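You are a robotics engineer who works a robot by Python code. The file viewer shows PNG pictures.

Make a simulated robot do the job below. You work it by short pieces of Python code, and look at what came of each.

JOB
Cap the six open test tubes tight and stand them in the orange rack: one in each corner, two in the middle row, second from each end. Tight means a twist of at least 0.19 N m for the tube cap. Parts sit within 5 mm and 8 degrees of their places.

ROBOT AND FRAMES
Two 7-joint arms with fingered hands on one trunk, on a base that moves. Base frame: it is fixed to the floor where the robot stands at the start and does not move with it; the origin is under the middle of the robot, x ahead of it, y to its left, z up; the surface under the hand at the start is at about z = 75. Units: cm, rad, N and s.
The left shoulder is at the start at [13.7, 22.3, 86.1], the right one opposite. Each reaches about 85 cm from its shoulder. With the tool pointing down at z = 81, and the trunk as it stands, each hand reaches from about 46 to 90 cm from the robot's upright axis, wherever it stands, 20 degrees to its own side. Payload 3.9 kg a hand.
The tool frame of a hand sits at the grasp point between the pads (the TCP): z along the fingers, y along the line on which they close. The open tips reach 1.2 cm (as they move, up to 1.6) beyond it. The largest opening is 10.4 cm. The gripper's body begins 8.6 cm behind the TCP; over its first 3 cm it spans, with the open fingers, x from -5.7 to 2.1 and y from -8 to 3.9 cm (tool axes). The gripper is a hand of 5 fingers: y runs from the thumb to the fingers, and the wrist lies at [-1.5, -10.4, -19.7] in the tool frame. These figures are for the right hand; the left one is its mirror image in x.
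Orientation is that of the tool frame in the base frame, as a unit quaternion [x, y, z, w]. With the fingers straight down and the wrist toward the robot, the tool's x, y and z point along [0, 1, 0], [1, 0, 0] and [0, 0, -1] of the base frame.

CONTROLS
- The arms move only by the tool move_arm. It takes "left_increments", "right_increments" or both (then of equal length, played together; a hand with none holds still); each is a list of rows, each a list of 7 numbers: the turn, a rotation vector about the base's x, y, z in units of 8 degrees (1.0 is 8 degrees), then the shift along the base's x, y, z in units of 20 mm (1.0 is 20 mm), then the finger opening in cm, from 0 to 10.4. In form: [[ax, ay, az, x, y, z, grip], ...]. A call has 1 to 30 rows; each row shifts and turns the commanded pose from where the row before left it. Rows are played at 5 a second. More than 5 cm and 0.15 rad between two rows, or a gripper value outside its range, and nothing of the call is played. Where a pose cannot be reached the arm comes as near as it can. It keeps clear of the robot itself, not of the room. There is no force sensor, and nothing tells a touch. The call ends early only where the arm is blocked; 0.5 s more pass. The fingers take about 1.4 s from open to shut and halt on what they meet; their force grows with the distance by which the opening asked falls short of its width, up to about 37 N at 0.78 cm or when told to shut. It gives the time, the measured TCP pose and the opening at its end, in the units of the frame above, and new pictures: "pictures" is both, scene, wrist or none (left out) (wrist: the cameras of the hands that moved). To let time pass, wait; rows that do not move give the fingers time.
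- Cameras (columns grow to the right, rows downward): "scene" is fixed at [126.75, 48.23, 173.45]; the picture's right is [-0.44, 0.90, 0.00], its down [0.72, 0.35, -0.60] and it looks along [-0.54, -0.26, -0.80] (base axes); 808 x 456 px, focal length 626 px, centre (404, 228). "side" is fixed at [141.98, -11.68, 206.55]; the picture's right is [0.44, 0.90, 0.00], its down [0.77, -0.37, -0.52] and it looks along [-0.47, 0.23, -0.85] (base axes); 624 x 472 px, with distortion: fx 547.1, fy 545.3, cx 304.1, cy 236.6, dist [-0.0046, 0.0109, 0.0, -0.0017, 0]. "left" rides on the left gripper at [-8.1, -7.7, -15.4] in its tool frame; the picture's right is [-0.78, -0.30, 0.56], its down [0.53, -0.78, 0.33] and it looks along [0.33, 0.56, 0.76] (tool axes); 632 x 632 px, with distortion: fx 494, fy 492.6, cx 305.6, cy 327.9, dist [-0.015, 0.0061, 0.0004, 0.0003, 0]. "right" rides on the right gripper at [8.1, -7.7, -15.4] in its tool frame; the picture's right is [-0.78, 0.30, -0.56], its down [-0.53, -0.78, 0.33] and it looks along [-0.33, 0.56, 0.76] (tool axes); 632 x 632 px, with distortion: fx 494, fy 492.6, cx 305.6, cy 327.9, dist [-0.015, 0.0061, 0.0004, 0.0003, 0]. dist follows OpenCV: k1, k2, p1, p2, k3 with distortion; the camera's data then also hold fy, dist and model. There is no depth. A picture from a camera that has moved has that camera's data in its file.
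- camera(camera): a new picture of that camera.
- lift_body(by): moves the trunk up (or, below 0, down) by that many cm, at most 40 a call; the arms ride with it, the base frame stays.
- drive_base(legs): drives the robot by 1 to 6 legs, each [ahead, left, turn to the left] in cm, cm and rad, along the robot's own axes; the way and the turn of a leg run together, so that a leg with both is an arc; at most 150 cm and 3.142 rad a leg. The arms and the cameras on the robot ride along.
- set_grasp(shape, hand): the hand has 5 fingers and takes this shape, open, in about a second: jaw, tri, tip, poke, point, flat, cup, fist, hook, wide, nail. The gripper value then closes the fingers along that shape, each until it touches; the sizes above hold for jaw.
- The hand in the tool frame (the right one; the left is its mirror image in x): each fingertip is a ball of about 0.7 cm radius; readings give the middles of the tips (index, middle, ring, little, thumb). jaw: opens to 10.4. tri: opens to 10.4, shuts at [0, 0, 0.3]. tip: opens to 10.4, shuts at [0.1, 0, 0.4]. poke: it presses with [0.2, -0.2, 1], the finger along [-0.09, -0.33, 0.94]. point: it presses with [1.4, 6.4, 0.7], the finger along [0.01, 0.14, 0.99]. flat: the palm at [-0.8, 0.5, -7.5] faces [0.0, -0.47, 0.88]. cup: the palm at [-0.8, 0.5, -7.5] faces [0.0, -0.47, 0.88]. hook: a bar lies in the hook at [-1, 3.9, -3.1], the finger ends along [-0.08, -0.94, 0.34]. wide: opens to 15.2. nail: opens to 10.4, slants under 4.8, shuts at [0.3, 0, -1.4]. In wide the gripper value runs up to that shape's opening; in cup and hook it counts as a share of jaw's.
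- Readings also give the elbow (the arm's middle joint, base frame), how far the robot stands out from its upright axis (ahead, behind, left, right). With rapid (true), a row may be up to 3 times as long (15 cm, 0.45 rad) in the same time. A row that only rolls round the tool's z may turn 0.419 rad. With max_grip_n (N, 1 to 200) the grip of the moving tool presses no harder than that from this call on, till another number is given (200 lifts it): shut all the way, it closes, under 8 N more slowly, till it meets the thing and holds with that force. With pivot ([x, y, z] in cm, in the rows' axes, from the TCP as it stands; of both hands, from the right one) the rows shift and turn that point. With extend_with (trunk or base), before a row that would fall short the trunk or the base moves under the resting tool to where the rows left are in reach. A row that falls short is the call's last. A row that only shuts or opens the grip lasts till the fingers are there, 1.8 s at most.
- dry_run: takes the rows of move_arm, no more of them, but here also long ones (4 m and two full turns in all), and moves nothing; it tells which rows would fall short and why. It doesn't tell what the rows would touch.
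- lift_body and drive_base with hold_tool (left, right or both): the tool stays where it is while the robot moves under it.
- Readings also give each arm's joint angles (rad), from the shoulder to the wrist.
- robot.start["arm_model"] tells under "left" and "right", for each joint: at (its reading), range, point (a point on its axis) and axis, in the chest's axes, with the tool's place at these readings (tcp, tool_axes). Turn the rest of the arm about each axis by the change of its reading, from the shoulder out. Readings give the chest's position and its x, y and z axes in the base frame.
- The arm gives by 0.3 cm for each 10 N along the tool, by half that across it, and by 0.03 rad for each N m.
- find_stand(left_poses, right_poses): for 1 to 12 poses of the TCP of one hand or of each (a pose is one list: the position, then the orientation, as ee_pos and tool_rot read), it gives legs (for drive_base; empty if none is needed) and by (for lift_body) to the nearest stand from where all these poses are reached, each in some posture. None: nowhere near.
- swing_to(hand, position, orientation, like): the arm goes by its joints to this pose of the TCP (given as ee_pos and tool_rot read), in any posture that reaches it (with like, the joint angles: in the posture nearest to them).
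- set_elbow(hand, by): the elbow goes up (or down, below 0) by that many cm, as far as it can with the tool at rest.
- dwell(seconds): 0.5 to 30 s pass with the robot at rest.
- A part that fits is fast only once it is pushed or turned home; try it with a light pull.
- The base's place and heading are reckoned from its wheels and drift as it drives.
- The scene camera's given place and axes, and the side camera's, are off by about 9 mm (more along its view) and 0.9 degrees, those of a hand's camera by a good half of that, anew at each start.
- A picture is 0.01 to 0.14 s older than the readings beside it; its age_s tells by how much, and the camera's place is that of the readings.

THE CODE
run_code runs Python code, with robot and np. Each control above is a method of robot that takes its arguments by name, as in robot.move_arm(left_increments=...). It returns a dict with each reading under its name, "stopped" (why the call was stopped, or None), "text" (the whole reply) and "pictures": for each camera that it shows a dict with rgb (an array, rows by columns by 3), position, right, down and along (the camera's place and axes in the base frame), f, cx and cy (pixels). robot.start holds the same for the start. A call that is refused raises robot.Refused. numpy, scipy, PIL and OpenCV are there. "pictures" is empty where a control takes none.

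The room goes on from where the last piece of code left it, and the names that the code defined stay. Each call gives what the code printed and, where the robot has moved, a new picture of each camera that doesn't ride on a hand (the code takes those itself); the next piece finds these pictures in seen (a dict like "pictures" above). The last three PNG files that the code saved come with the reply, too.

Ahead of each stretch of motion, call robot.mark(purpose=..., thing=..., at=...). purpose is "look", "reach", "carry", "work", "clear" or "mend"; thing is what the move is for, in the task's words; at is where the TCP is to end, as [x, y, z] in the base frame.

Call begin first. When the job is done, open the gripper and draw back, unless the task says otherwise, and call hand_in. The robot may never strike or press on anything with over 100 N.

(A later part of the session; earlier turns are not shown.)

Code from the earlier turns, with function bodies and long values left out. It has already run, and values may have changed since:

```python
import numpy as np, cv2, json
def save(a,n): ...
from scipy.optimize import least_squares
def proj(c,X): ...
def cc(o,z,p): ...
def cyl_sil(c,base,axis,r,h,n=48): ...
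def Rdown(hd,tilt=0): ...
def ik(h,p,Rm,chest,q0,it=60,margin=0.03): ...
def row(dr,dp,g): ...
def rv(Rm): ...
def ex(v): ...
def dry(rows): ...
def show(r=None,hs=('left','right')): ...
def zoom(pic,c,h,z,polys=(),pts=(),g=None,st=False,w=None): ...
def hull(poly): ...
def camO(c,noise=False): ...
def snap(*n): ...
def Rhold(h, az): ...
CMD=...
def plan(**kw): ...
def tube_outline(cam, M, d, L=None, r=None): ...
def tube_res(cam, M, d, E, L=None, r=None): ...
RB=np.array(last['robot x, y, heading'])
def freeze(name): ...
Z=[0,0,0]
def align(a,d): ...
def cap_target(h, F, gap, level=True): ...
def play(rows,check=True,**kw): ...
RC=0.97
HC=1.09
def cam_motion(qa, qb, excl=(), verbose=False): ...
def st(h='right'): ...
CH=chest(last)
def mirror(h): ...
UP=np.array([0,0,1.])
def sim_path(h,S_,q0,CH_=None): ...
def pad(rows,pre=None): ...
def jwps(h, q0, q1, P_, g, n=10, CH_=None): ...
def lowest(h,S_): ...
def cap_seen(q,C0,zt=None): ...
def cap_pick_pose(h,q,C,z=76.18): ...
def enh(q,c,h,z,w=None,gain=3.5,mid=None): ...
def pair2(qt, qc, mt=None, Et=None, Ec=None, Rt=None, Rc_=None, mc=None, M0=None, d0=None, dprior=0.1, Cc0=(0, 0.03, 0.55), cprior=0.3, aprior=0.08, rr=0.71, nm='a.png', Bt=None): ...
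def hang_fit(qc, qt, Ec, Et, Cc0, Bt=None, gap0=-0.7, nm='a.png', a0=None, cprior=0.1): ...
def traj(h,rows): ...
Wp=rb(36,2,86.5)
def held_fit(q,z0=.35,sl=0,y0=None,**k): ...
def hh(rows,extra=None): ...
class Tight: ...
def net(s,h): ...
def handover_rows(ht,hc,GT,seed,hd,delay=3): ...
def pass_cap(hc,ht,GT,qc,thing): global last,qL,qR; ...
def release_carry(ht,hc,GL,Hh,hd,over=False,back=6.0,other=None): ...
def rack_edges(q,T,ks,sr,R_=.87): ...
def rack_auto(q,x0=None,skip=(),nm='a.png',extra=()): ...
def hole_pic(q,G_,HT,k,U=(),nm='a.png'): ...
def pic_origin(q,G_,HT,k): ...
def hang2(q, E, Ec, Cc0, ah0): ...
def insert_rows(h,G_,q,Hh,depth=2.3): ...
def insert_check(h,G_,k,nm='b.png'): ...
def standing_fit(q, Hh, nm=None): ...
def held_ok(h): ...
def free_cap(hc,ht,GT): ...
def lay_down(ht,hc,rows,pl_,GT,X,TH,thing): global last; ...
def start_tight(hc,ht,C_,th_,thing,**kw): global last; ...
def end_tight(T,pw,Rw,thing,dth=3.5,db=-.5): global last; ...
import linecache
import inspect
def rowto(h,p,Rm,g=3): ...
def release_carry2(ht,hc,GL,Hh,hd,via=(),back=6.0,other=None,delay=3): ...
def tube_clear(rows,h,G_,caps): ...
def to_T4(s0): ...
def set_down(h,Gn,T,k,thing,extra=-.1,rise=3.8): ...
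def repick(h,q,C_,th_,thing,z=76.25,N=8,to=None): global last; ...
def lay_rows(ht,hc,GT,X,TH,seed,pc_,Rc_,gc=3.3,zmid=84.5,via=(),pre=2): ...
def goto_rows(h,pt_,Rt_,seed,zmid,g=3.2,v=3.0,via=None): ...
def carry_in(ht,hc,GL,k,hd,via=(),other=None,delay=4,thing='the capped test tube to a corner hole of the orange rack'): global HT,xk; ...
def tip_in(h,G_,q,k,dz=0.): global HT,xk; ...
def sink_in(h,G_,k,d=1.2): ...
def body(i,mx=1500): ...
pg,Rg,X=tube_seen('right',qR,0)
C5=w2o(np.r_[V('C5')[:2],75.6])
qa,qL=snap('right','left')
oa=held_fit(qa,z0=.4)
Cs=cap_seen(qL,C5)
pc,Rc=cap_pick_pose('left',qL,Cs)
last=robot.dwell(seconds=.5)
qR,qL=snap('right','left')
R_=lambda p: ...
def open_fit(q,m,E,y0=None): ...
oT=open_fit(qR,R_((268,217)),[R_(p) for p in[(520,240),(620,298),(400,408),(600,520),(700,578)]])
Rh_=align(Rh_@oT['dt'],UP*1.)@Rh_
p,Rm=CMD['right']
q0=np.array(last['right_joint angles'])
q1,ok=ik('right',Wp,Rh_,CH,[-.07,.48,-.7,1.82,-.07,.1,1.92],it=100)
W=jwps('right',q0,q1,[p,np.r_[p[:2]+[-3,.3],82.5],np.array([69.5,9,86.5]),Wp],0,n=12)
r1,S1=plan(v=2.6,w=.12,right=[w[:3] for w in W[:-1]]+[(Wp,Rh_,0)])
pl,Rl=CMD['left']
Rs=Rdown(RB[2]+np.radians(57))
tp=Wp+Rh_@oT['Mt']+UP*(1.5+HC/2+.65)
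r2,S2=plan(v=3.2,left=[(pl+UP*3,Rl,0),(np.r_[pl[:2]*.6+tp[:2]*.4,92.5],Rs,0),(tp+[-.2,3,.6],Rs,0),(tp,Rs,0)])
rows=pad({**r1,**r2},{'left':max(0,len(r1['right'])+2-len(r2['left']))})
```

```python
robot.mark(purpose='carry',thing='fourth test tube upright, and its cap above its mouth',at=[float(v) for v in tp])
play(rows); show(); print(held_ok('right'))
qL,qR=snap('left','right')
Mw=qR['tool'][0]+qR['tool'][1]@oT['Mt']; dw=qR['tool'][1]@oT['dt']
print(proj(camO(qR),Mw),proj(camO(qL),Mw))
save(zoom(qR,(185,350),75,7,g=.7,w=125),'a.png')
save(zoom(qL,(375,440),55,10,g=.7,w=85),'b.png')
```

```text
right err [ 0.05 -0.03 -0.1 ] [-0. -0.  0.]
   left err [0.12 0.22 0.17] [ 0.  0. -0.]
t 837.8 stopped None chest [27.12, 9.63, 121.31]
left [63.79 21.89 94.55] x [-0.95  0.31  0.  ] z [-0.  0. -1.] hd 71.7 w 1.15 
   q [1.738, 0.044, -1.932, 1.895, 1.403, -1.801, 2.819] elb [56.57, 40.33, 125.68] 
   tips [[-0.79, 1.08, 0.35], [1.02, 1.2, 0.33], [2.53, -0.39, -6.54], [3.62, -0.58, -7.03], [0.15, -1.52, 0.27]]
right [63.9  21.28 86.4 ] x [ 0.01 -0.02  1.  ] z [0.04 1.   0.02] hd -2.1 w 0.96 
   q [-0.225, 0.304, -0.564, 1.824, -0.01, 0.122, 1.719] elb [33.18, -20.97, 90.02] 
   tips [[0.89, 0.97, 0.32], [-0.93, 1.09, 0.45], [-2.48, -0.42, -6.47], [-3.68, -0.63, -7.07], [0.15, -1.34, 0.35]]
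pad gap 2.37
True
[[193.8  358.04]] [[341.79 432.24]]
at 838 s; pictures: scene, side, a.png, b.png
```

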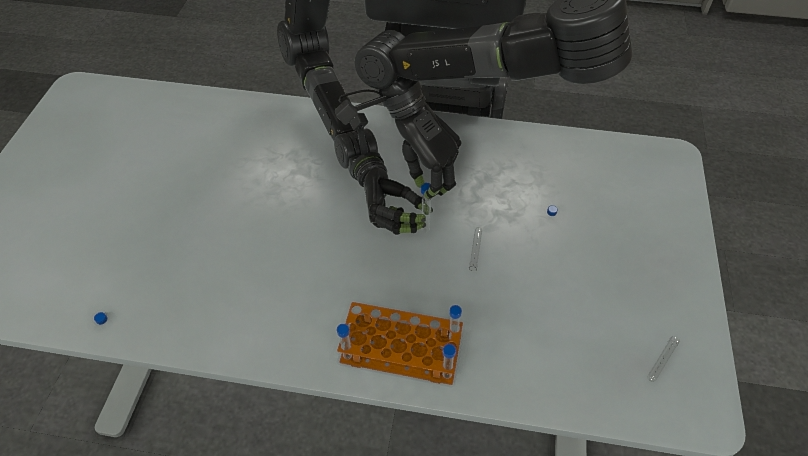

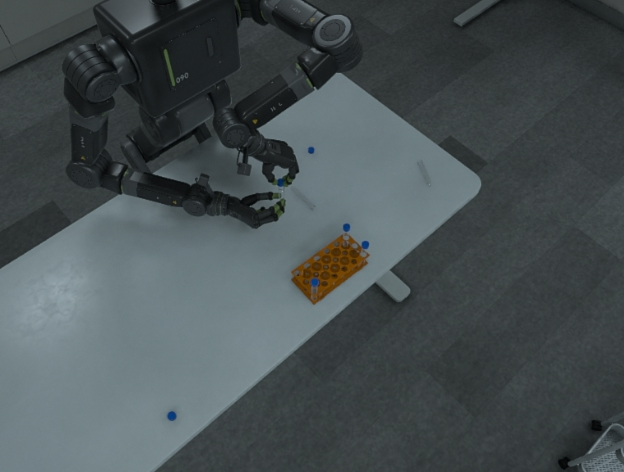

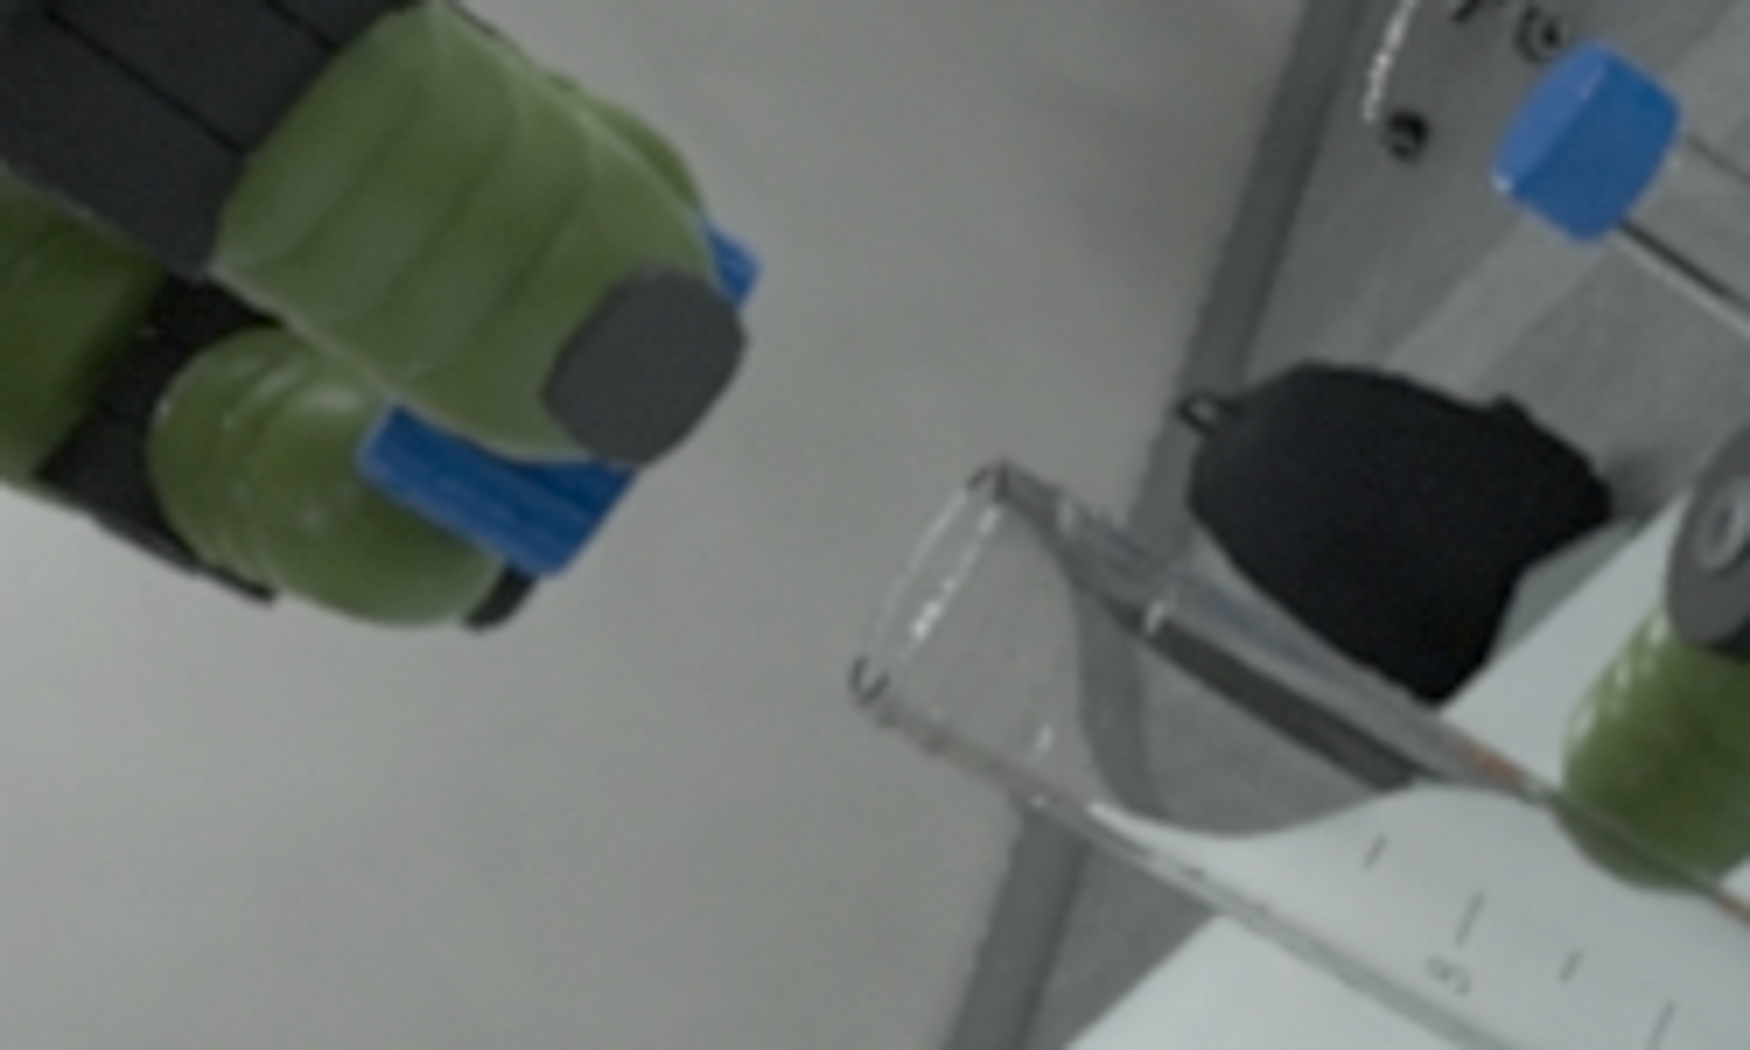

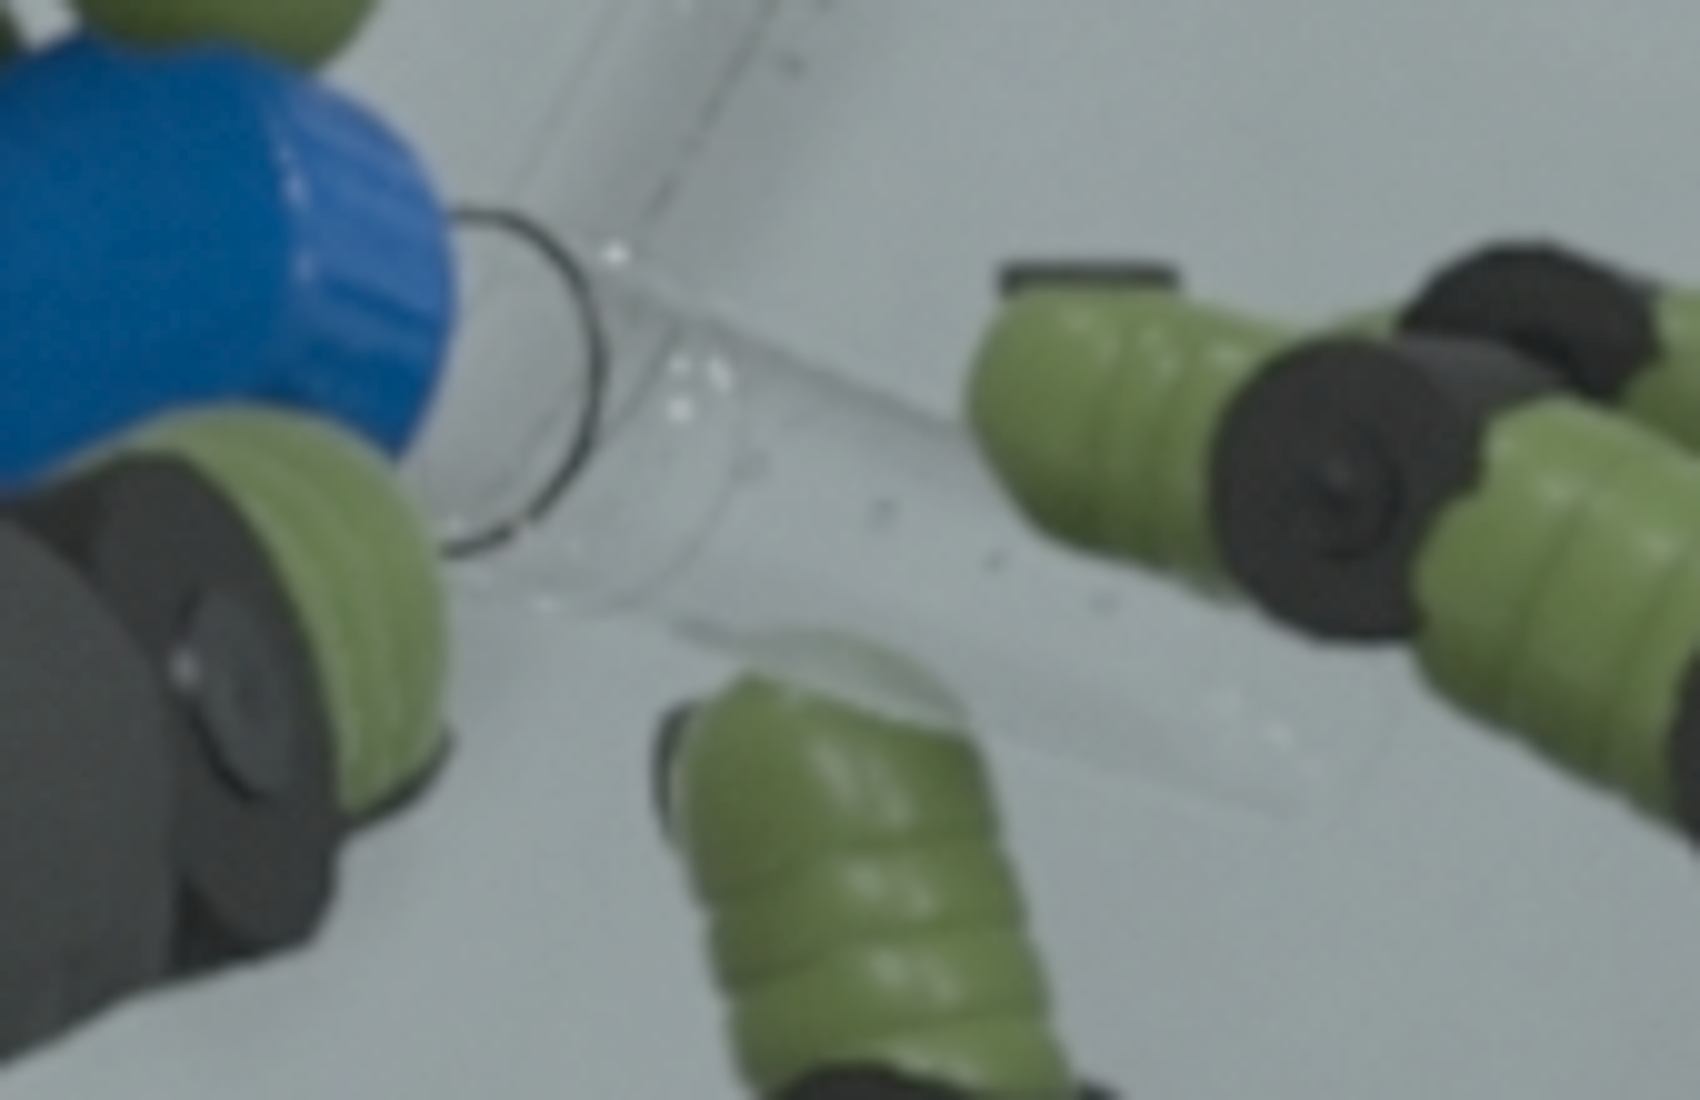

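```python
R_=lambda p:cc((60,275),7,p); L_=lambda p:cc((290,385),10,p)
Et=[R_(p) for p in[(1250,613),(1400,700),(1520,772),(1100,832),(1250,925),(1420,1035)]]
Ec=[L_(p) for p in[(750,335),(850,385),(950,430),(680,632),(800,683),(950,728),(1100,772),(1280,815)]]
Rr_=[L_(p) for p in[(470,213),(540,245),(585,310),(598,380),(580,455),(530,520),(455,550)]]
Bt=[R_(p) for p in[(757,268),(545,572),(360,462),(738,303),(632,478),(590,530),(450,520),(400,488),(720,232),(500,550)]]
F=pair2(qR,qL,R_((930,584)),Et,Ec,Rc_=Rr_,M0=Mw,d0=dw,dprior=.05,Cc0=(0,.02,.68),cprior=.15,Bt=Bt)
```

```text
mouth [63.86 22.08 91.57] d [ 0.01 -0.01  1.  ] | in hand [ 5.1  -0.06  0.95] [ 1.   -0.    0.01] 
cap [63.89 22.01 93.8 ] a [0.02 0.02 1.  ] [0.02 0.03] | in hand [0.15 0.15 0.75] [-0.01  0.02 -1.  ] 
offset [ 0.2  -0.06 -0.04 -0.   -0.   -0.    0.1   0.04] rel sd [0.02 0.03 0.03] cost 27.8/93
rim gap 1.68 lateral [ 0.01 -0.06 -0.  ] tilt deg 1.4
at 838 s; pictures: a.png
```

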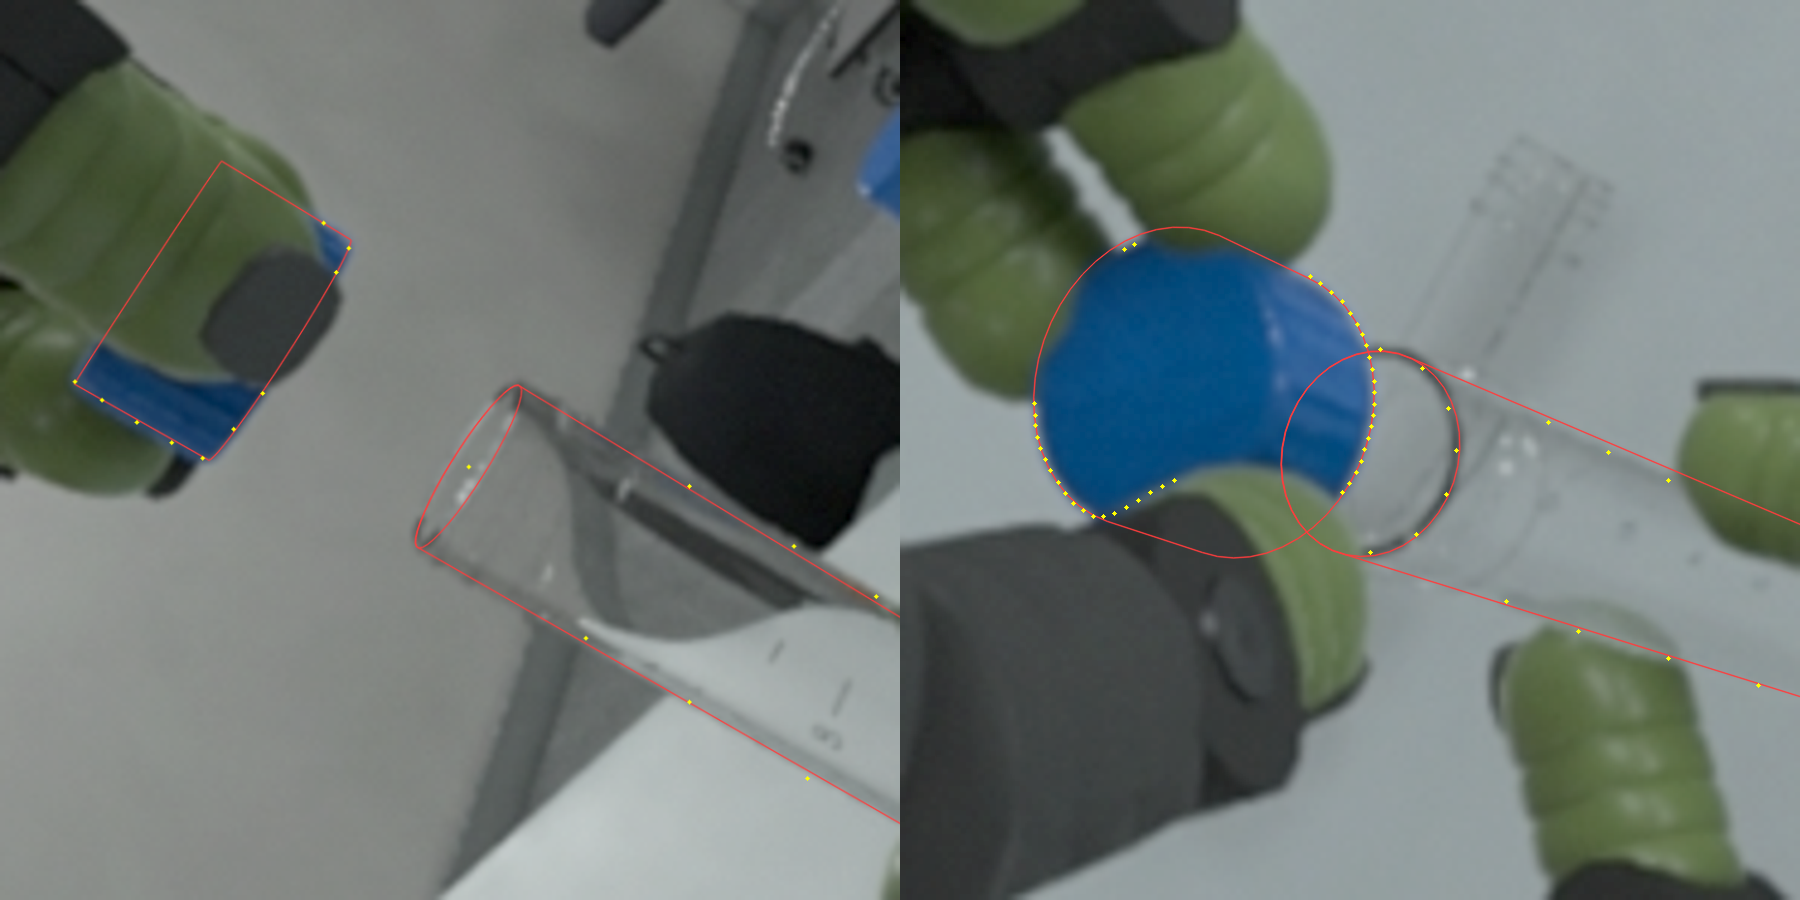

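```python
s_=inspect.getsource(pair2)
s_=s_.replace('def pair2(','def pair3(').replace("nm='a.png',Bt=None)","nm='a.png',Bt=None,Mp=(1,1,1),r0=.75,rs=.02)").replace('(M-M0)/1.','Rt_.T@(M-M0)/np.array(Mp),[(x[18]-r0)/rs]').replace('x[16:]/.35','x[16:18]/.35').replace('r=.775','r=x[18]').replace('ring_res(cam,M,d,rr,','ring_res(cam,M,d,x[18]-.035,')
s_=s_.replace('np.zeros(8)]','np.zeros(8),r0]').replace('.3,.3])','.3,.3,.02])').replace('np.zeros((3,18))','np.zeros((3,19))').replace('tube_outline(cam,M,d))','tube_outline(cam,M,d,r=s.x[18]))')
exec(s_); linecache.cache['pair3src']=(len(s_),None,s_.splitlines(True),'pair3src')
F=pair3(qR,qL,R_((930,584)),Et,Ec,Rc_=Rr_,M0=Mw,d0=dw,dprior=.05,Cc0=(0.05,.05,.68),cprior=.1,Bt=Bt,Mp=(.3,.12,.2))
```

```text
mouth [63.74 21.83 91.62] d [ 0.01 -0.01  1.  ] | in hand [ 5.15 -0.16  0.7 ] [1.   0.   0.01] 
cap [63.77 21.78 93.82] a [0.01 0.02 1.  ] [0.02 0.03] | in hand [0.11 0.11 0.68] [-0.    0.02 -1.  ] 
offset [ 0.06 -0.23 -0.09 -0.   -0.    0.   -0.03 -0.07  0.73] rel sd [0.02 0.03 0.03] cost 19.3/94
rim gap 1.65 lateral [-0.   -0.05 -0.  ] tilt deg 1.3
at 838 s; pictures: a.png
```

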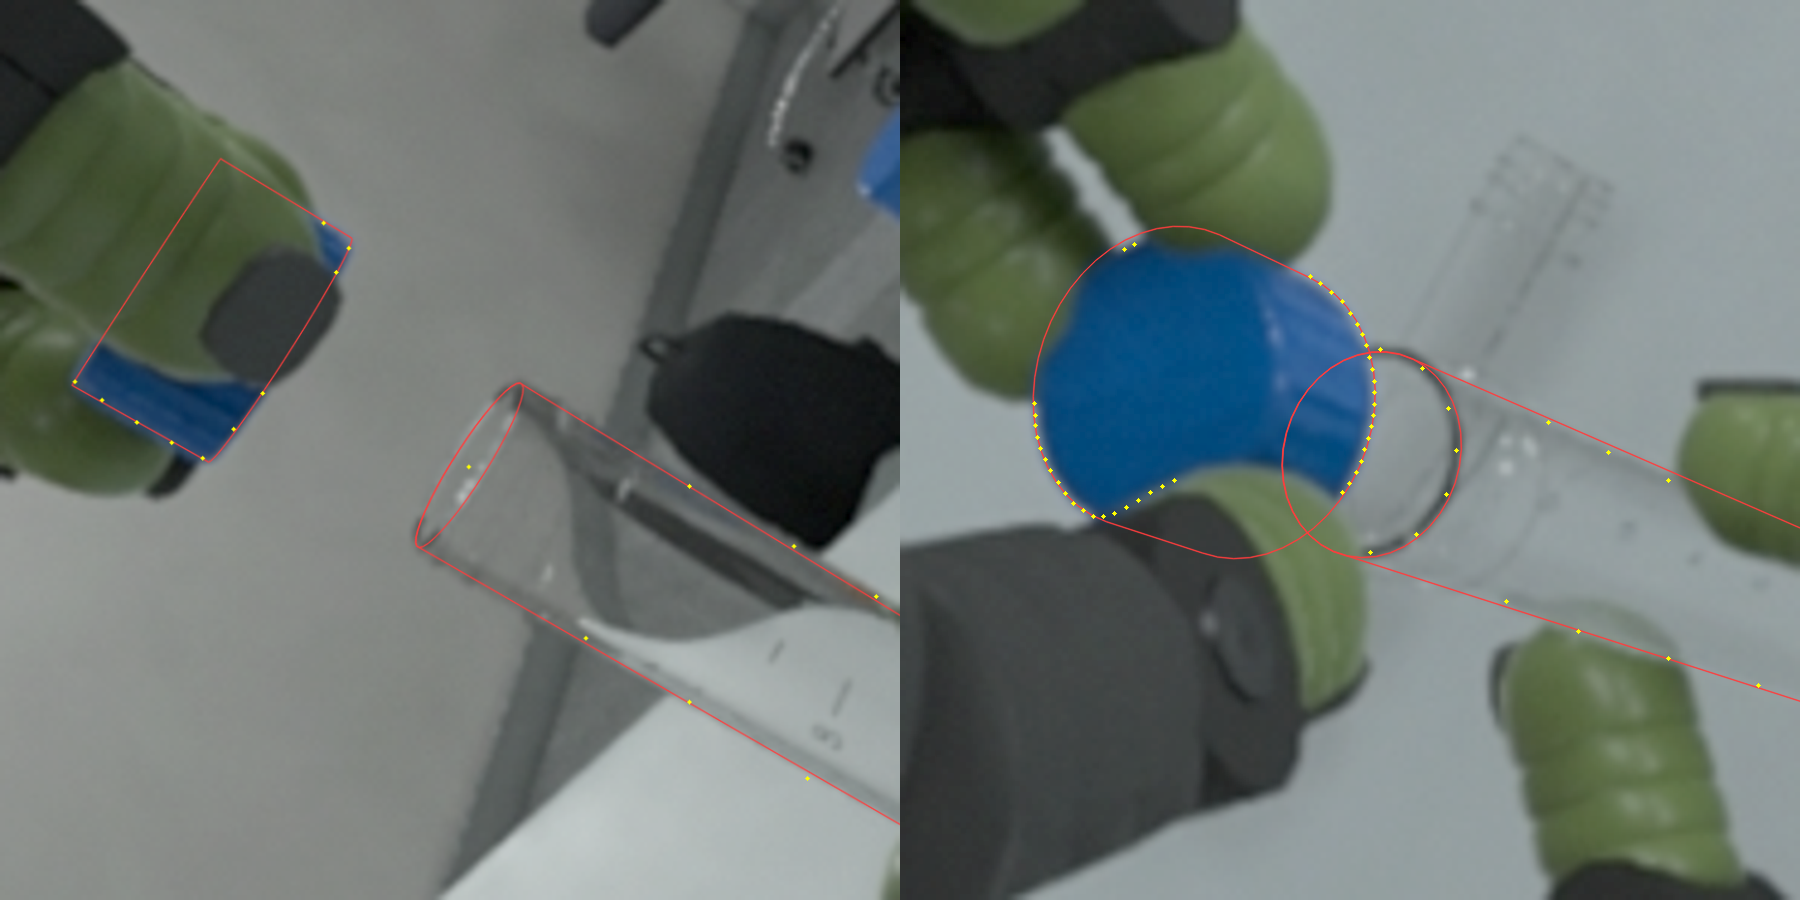

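```python
F['a']=(F['a']-qL['tool'][1][:,2])/2; F['a']/=np.linalg.norm(F['a'])
tp,tR=cap_target('left',F,0.18); print(tp,tR[:,2])
robot.mark(purpose='carry',thing='fourth cap onto the tube',at=[float(v) for v in tp])
p,Rm=CMD['left']; v=rv(tR@Rm.T); d=tp-p
play({'left':[row(v*g,d*[g,g,f],0) for f,g in((.25,.5),(.35,.35),(.27,.15),(.13,0))]},free=False)
qL0,qR0=qL,qR; qL,qR=snap('left','right'); st('left'); st('right')
save(zoom(qR,(205,355),60,8,g=.7,w=110),'a.png')
save(enh(qL,(365,425),50,10,w=80,gain=2.0),'b.png')
```

```text
[63.69 21.77 92.95] [-0.01  0.01 -1.  ]
   left err [ 0.09  0.08 -0.01] [-0.  0. -0.]
   left w 1.15 I [-0.79, 1.08, 0.35] M [1.02, 1.2, 0.33] T [0.15, -1.52, 0.27]
   right w 0.96 I [0.89, 0.97, 0.32] M [-0.93, 1.09, 0.45] T [0.15, -1.34, 0.35]
at 839 s; pictures: scene, side, a.png, b.png
```

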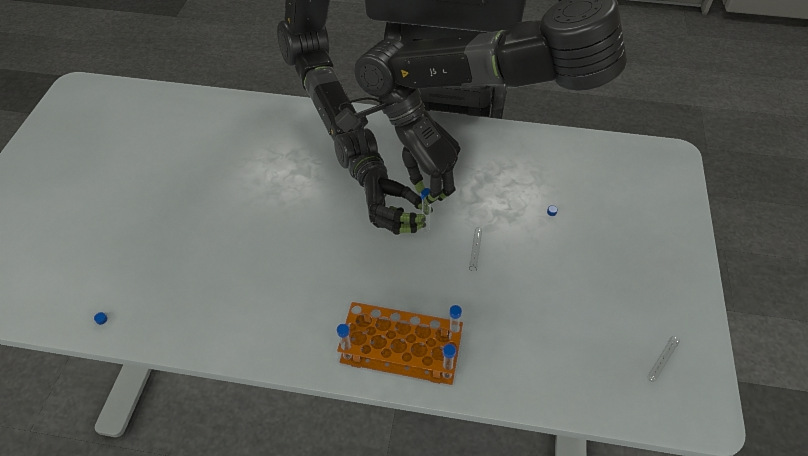

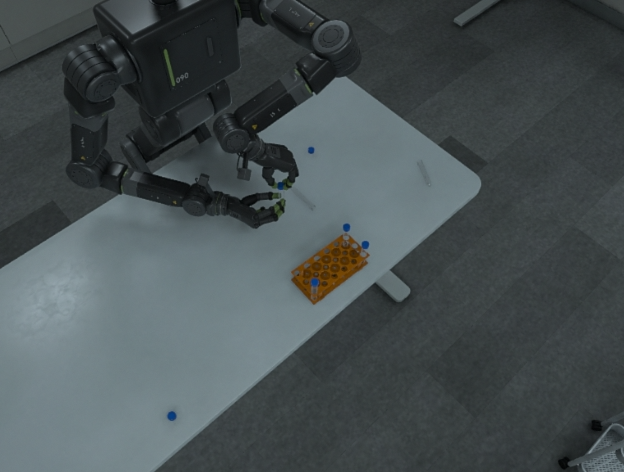

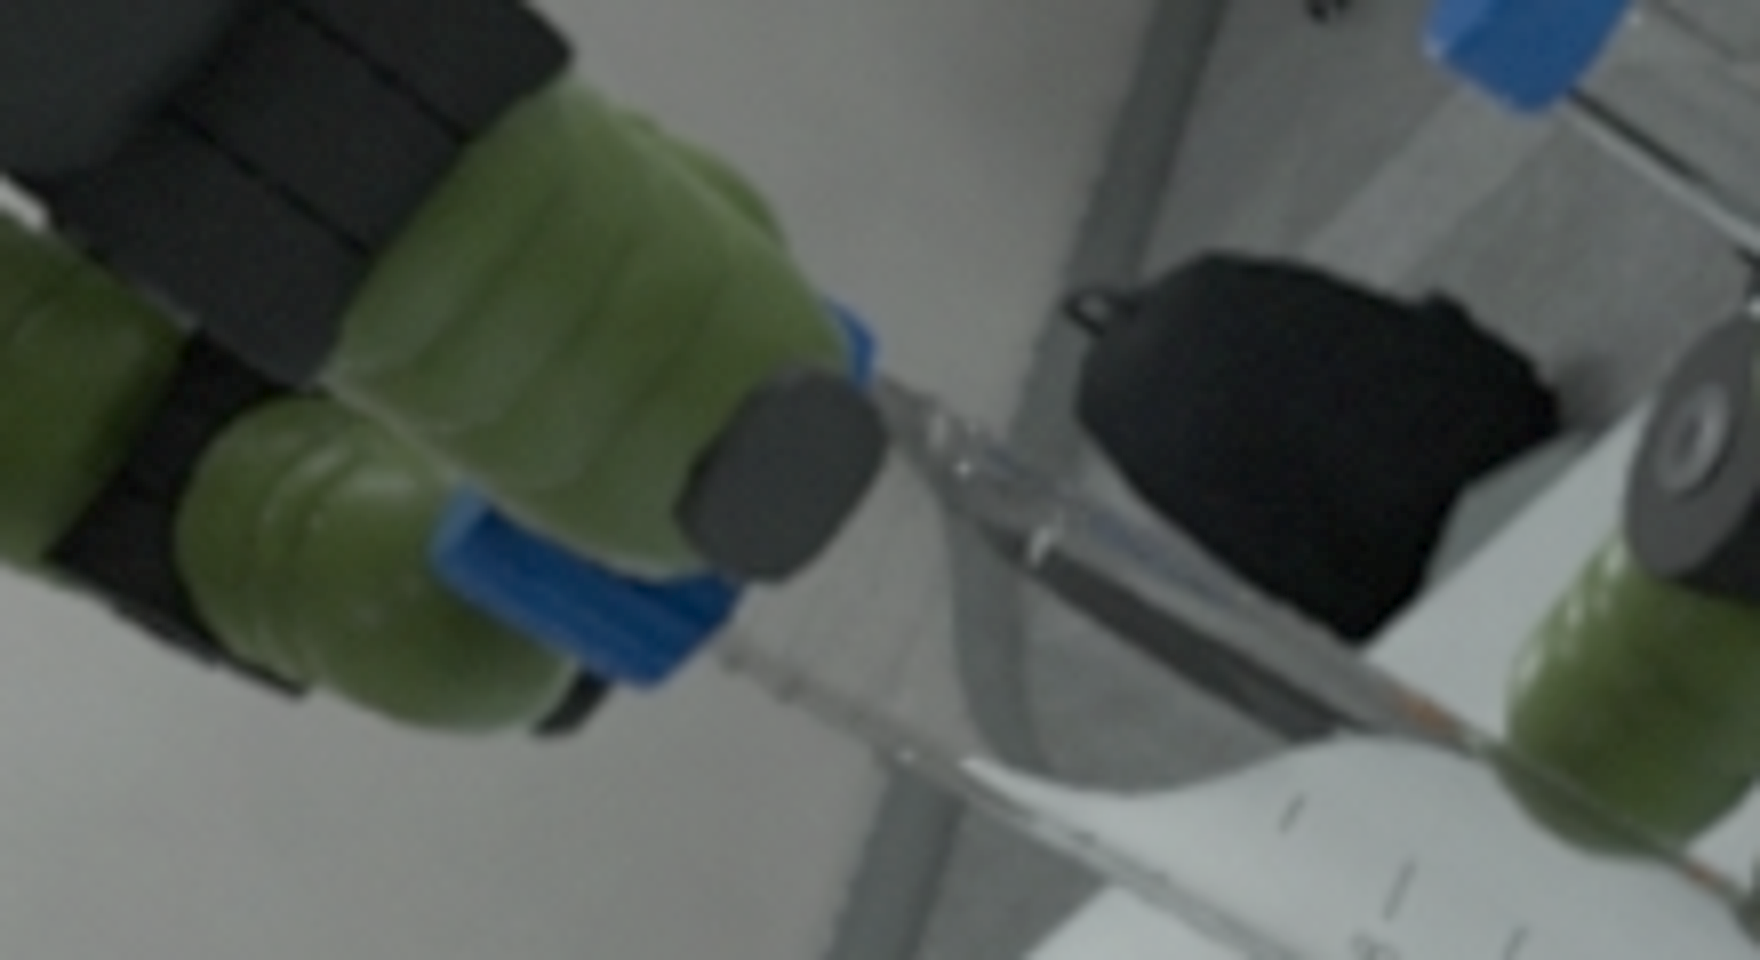

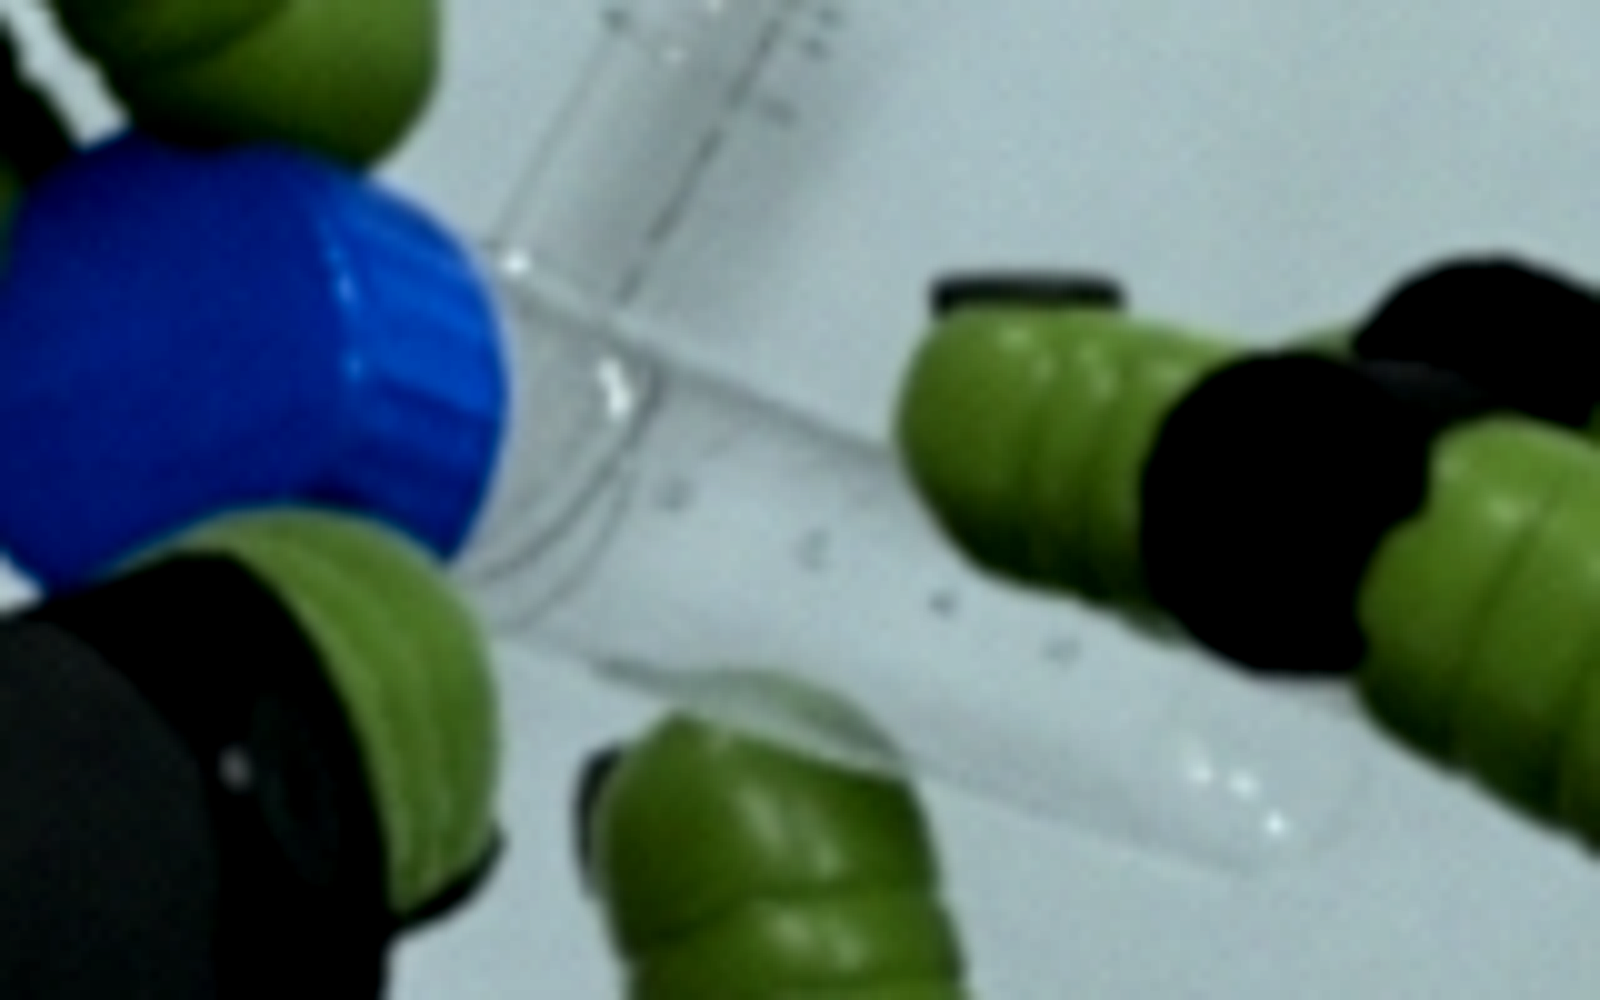

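```python
R2_=lambda p:cc((95,295),8,p); L2_=lambda p:cc((285,375),10,p)
Ec=[L2_(p) for p in[(660,357),(780,408),(880,450),(530,640),(610,668),(760,725),(900,775),(1100,832),(1230,866)]]
Bt=[R2_(p) for p in[(876,340),(650,686),(432,550),(868,382),(745,588),(700,642),(520,617),(470,585),(835,303),(590,660)]]
F1=pair3(qR,qL,R_((930,584)),Et,Ec,M0=F['M'],d0=F['d'],dprior=.02,Cc0=F['Cc'],cprior=.06,Bt=Bt,aprior=.03,Mp=(.15,.12,.15),r0=.73,rs=.01)
```

```text
mouth [63.77 21.89 91.6 ] d [ 0.01 -0.01  1.  ] | in hand [ 5.13 -0.13  0.78] [ 1.   -0.    0.01] 
cap [63.7  21.86 92.26] a [ 0.02 -0.01  1.  ] [0.02 0.02] | in hand [0.12 0.12 0.69] [-0.01  0.   -1.  ] 
offset [ 0.04 -0.16 -0.06 -0.   -0.   -0.    0.03 -0.11  0.72] rel sd [0.02 0.04 0.03] cost 17.0/88
rim gap 0.12 lateral [-0.08 -0.02  0.  ] tilt deg 0.5
at 839 s; pictures: a.png
```

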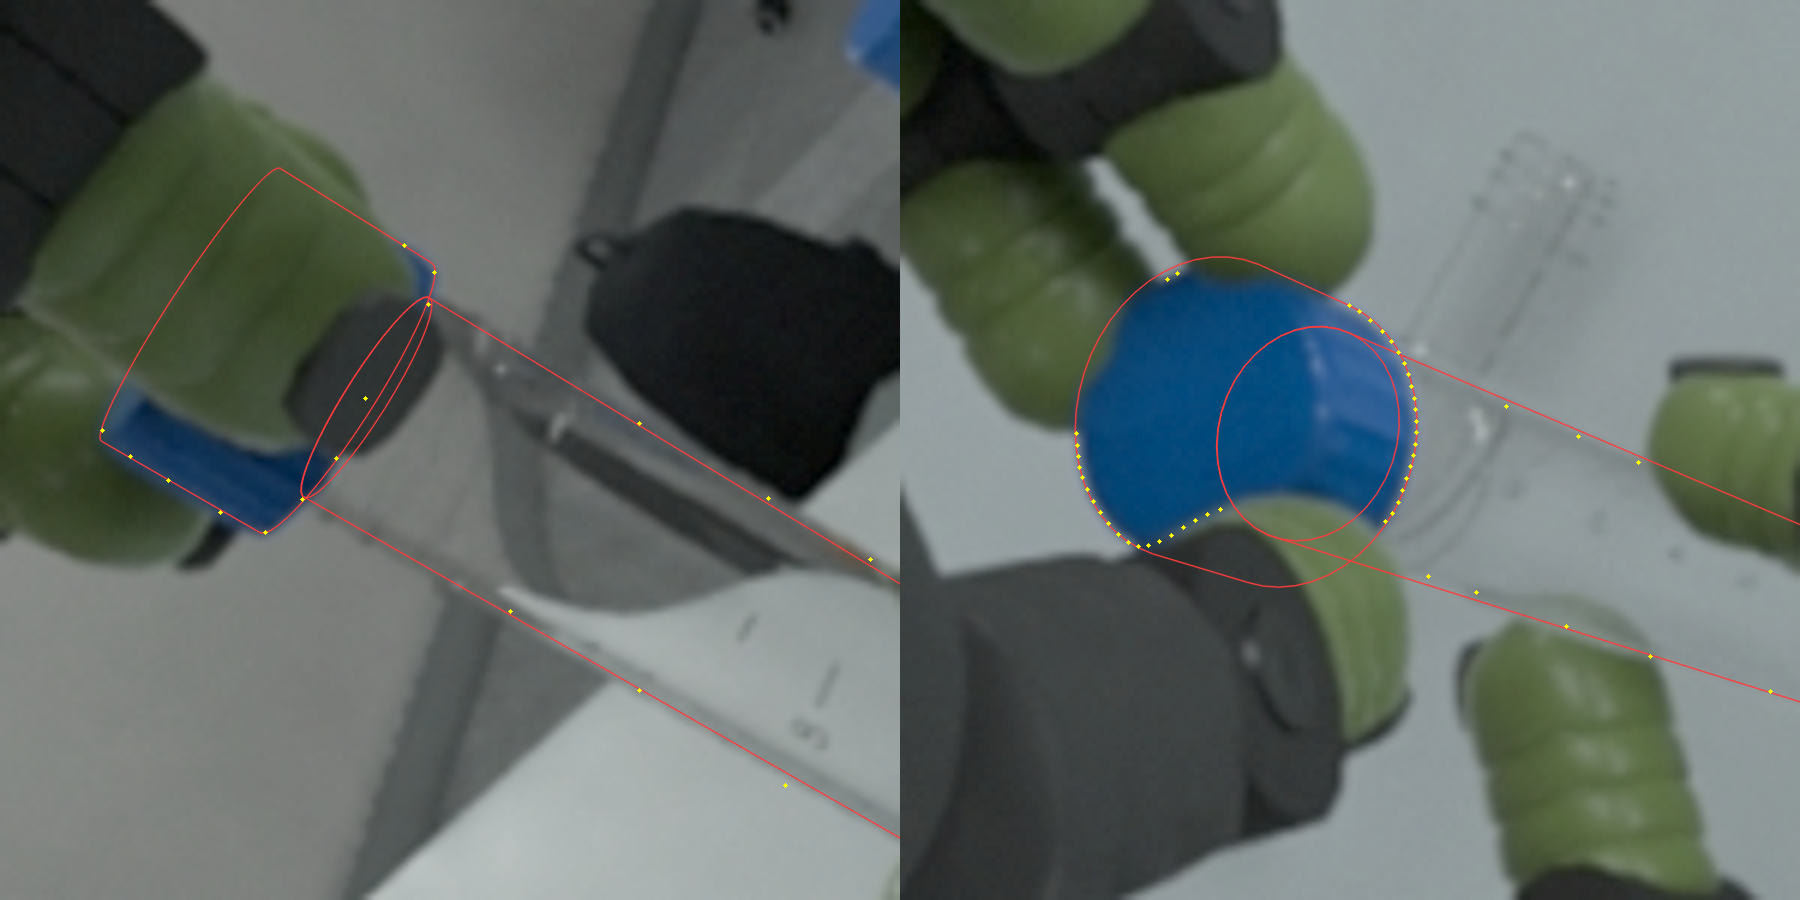

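```python
F=F1; t1,_=cap_target('left',F,0.12,False); p,Rm=CMD['left']; q0R=qR
play({'left':[row(Z,t1-p,0),row(Z,Z,0)]+[row(Z,-F['d']*.17,0)]*3},free=False)
qL,qR=snap('left','right'); print(qL['tool'][0],CMD['left'][0],cam_motion(q0R,qR)); st('left'); st('right')
save(zoom(qR,(205,355),60,8,tube_outline(camO(qR),qR['tool'][0]+qR['tool'][1]@F['Mt'],qR['tool'][1]@F['dt'],r=.73),g=.7,w=110),'a.png')
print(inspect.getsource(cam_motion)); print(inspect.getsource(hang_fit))
```

```text
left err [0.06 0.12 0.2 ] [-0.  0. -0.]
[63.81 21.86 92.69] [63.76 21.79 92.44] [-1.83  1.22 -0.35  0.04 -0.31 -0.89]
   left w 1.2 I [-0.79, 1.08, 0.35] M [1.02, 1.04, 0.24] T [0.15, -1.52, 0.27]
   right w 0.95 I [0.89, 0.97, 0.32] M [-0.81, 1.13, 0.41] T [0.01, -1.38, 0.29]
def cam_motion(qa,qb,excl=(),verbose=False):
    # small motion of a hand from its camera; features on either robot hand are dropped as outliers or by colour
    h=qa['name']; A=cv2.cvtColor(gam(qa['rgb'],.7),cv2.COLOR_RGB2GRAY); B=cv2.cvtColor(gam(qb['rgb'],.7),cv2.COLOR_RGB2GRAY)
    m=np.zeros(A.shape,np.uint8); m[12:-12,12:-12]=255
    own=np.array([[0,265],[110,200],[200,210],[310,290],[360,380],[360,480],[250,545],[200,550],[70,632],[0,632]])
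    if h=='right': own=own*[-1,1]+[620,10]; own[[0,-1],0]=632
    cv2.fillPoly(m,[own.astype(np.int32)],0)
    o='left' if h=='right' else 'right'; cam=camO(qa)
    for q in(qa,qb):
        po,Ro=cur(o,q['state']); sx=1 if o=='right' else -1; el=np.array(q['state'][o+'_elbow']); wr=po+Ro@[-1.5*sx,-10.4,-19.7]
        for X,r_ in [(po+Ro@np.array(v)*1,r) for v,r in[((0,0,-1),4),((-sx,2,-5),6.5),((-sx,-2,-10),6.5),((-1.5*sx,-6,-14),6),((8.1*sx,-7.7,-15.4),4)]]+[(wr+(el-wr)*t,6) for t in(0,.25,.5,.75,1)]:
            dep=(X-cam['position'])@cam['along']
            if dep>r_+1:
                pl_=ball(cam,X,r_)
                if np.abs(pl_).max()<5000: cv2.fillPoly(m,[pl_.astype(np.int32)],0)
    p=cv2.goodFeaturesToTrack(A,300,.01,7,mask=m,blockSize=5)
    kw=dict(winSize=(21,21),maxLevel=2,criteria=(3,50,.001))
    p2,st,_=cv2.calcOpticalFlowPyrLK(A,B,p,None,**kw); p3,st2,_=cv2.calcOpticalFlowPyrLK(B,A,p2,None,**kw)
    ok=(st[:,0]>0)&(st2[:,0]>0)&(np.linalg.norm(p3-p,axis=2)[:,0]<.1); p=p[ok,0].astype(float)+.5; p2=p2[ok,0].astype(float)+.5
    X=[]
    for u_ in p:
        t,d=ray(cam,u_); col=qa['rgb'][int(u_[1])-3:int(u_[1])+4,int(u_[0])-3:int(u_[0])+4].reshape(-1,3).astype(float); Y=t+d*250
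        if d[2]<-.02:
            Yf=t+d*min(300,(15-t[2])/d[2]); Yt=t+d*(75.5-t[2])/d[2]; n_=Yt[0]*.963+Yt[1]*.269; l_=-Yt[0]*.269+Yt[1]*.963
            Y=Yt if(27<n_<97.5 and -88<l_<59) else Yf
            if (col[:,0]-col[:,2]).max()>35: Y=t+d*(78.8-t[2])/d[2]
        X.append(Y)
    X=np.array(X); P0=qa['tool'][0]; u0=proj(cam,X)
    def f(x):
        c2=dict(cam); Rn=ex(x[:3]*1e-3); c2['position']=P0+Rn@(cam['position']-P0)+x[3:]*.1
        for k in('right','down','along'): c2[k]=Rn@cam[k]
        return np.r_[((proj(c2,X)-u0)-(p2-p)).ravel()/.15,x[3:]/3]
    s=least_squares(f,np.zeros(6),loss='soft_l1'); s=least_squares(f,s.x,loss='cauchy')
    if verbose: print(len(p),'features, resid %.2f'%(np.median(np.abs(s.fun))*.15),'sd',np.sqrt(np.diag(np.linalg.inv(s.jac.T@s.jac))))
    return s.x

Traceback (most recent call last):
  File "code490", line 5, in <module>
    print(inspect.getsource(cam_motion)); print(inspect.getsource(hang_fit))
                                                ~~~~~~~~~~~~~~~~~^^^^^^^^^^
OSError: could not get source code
at 840 s; pictures: scene, side, a.png
```

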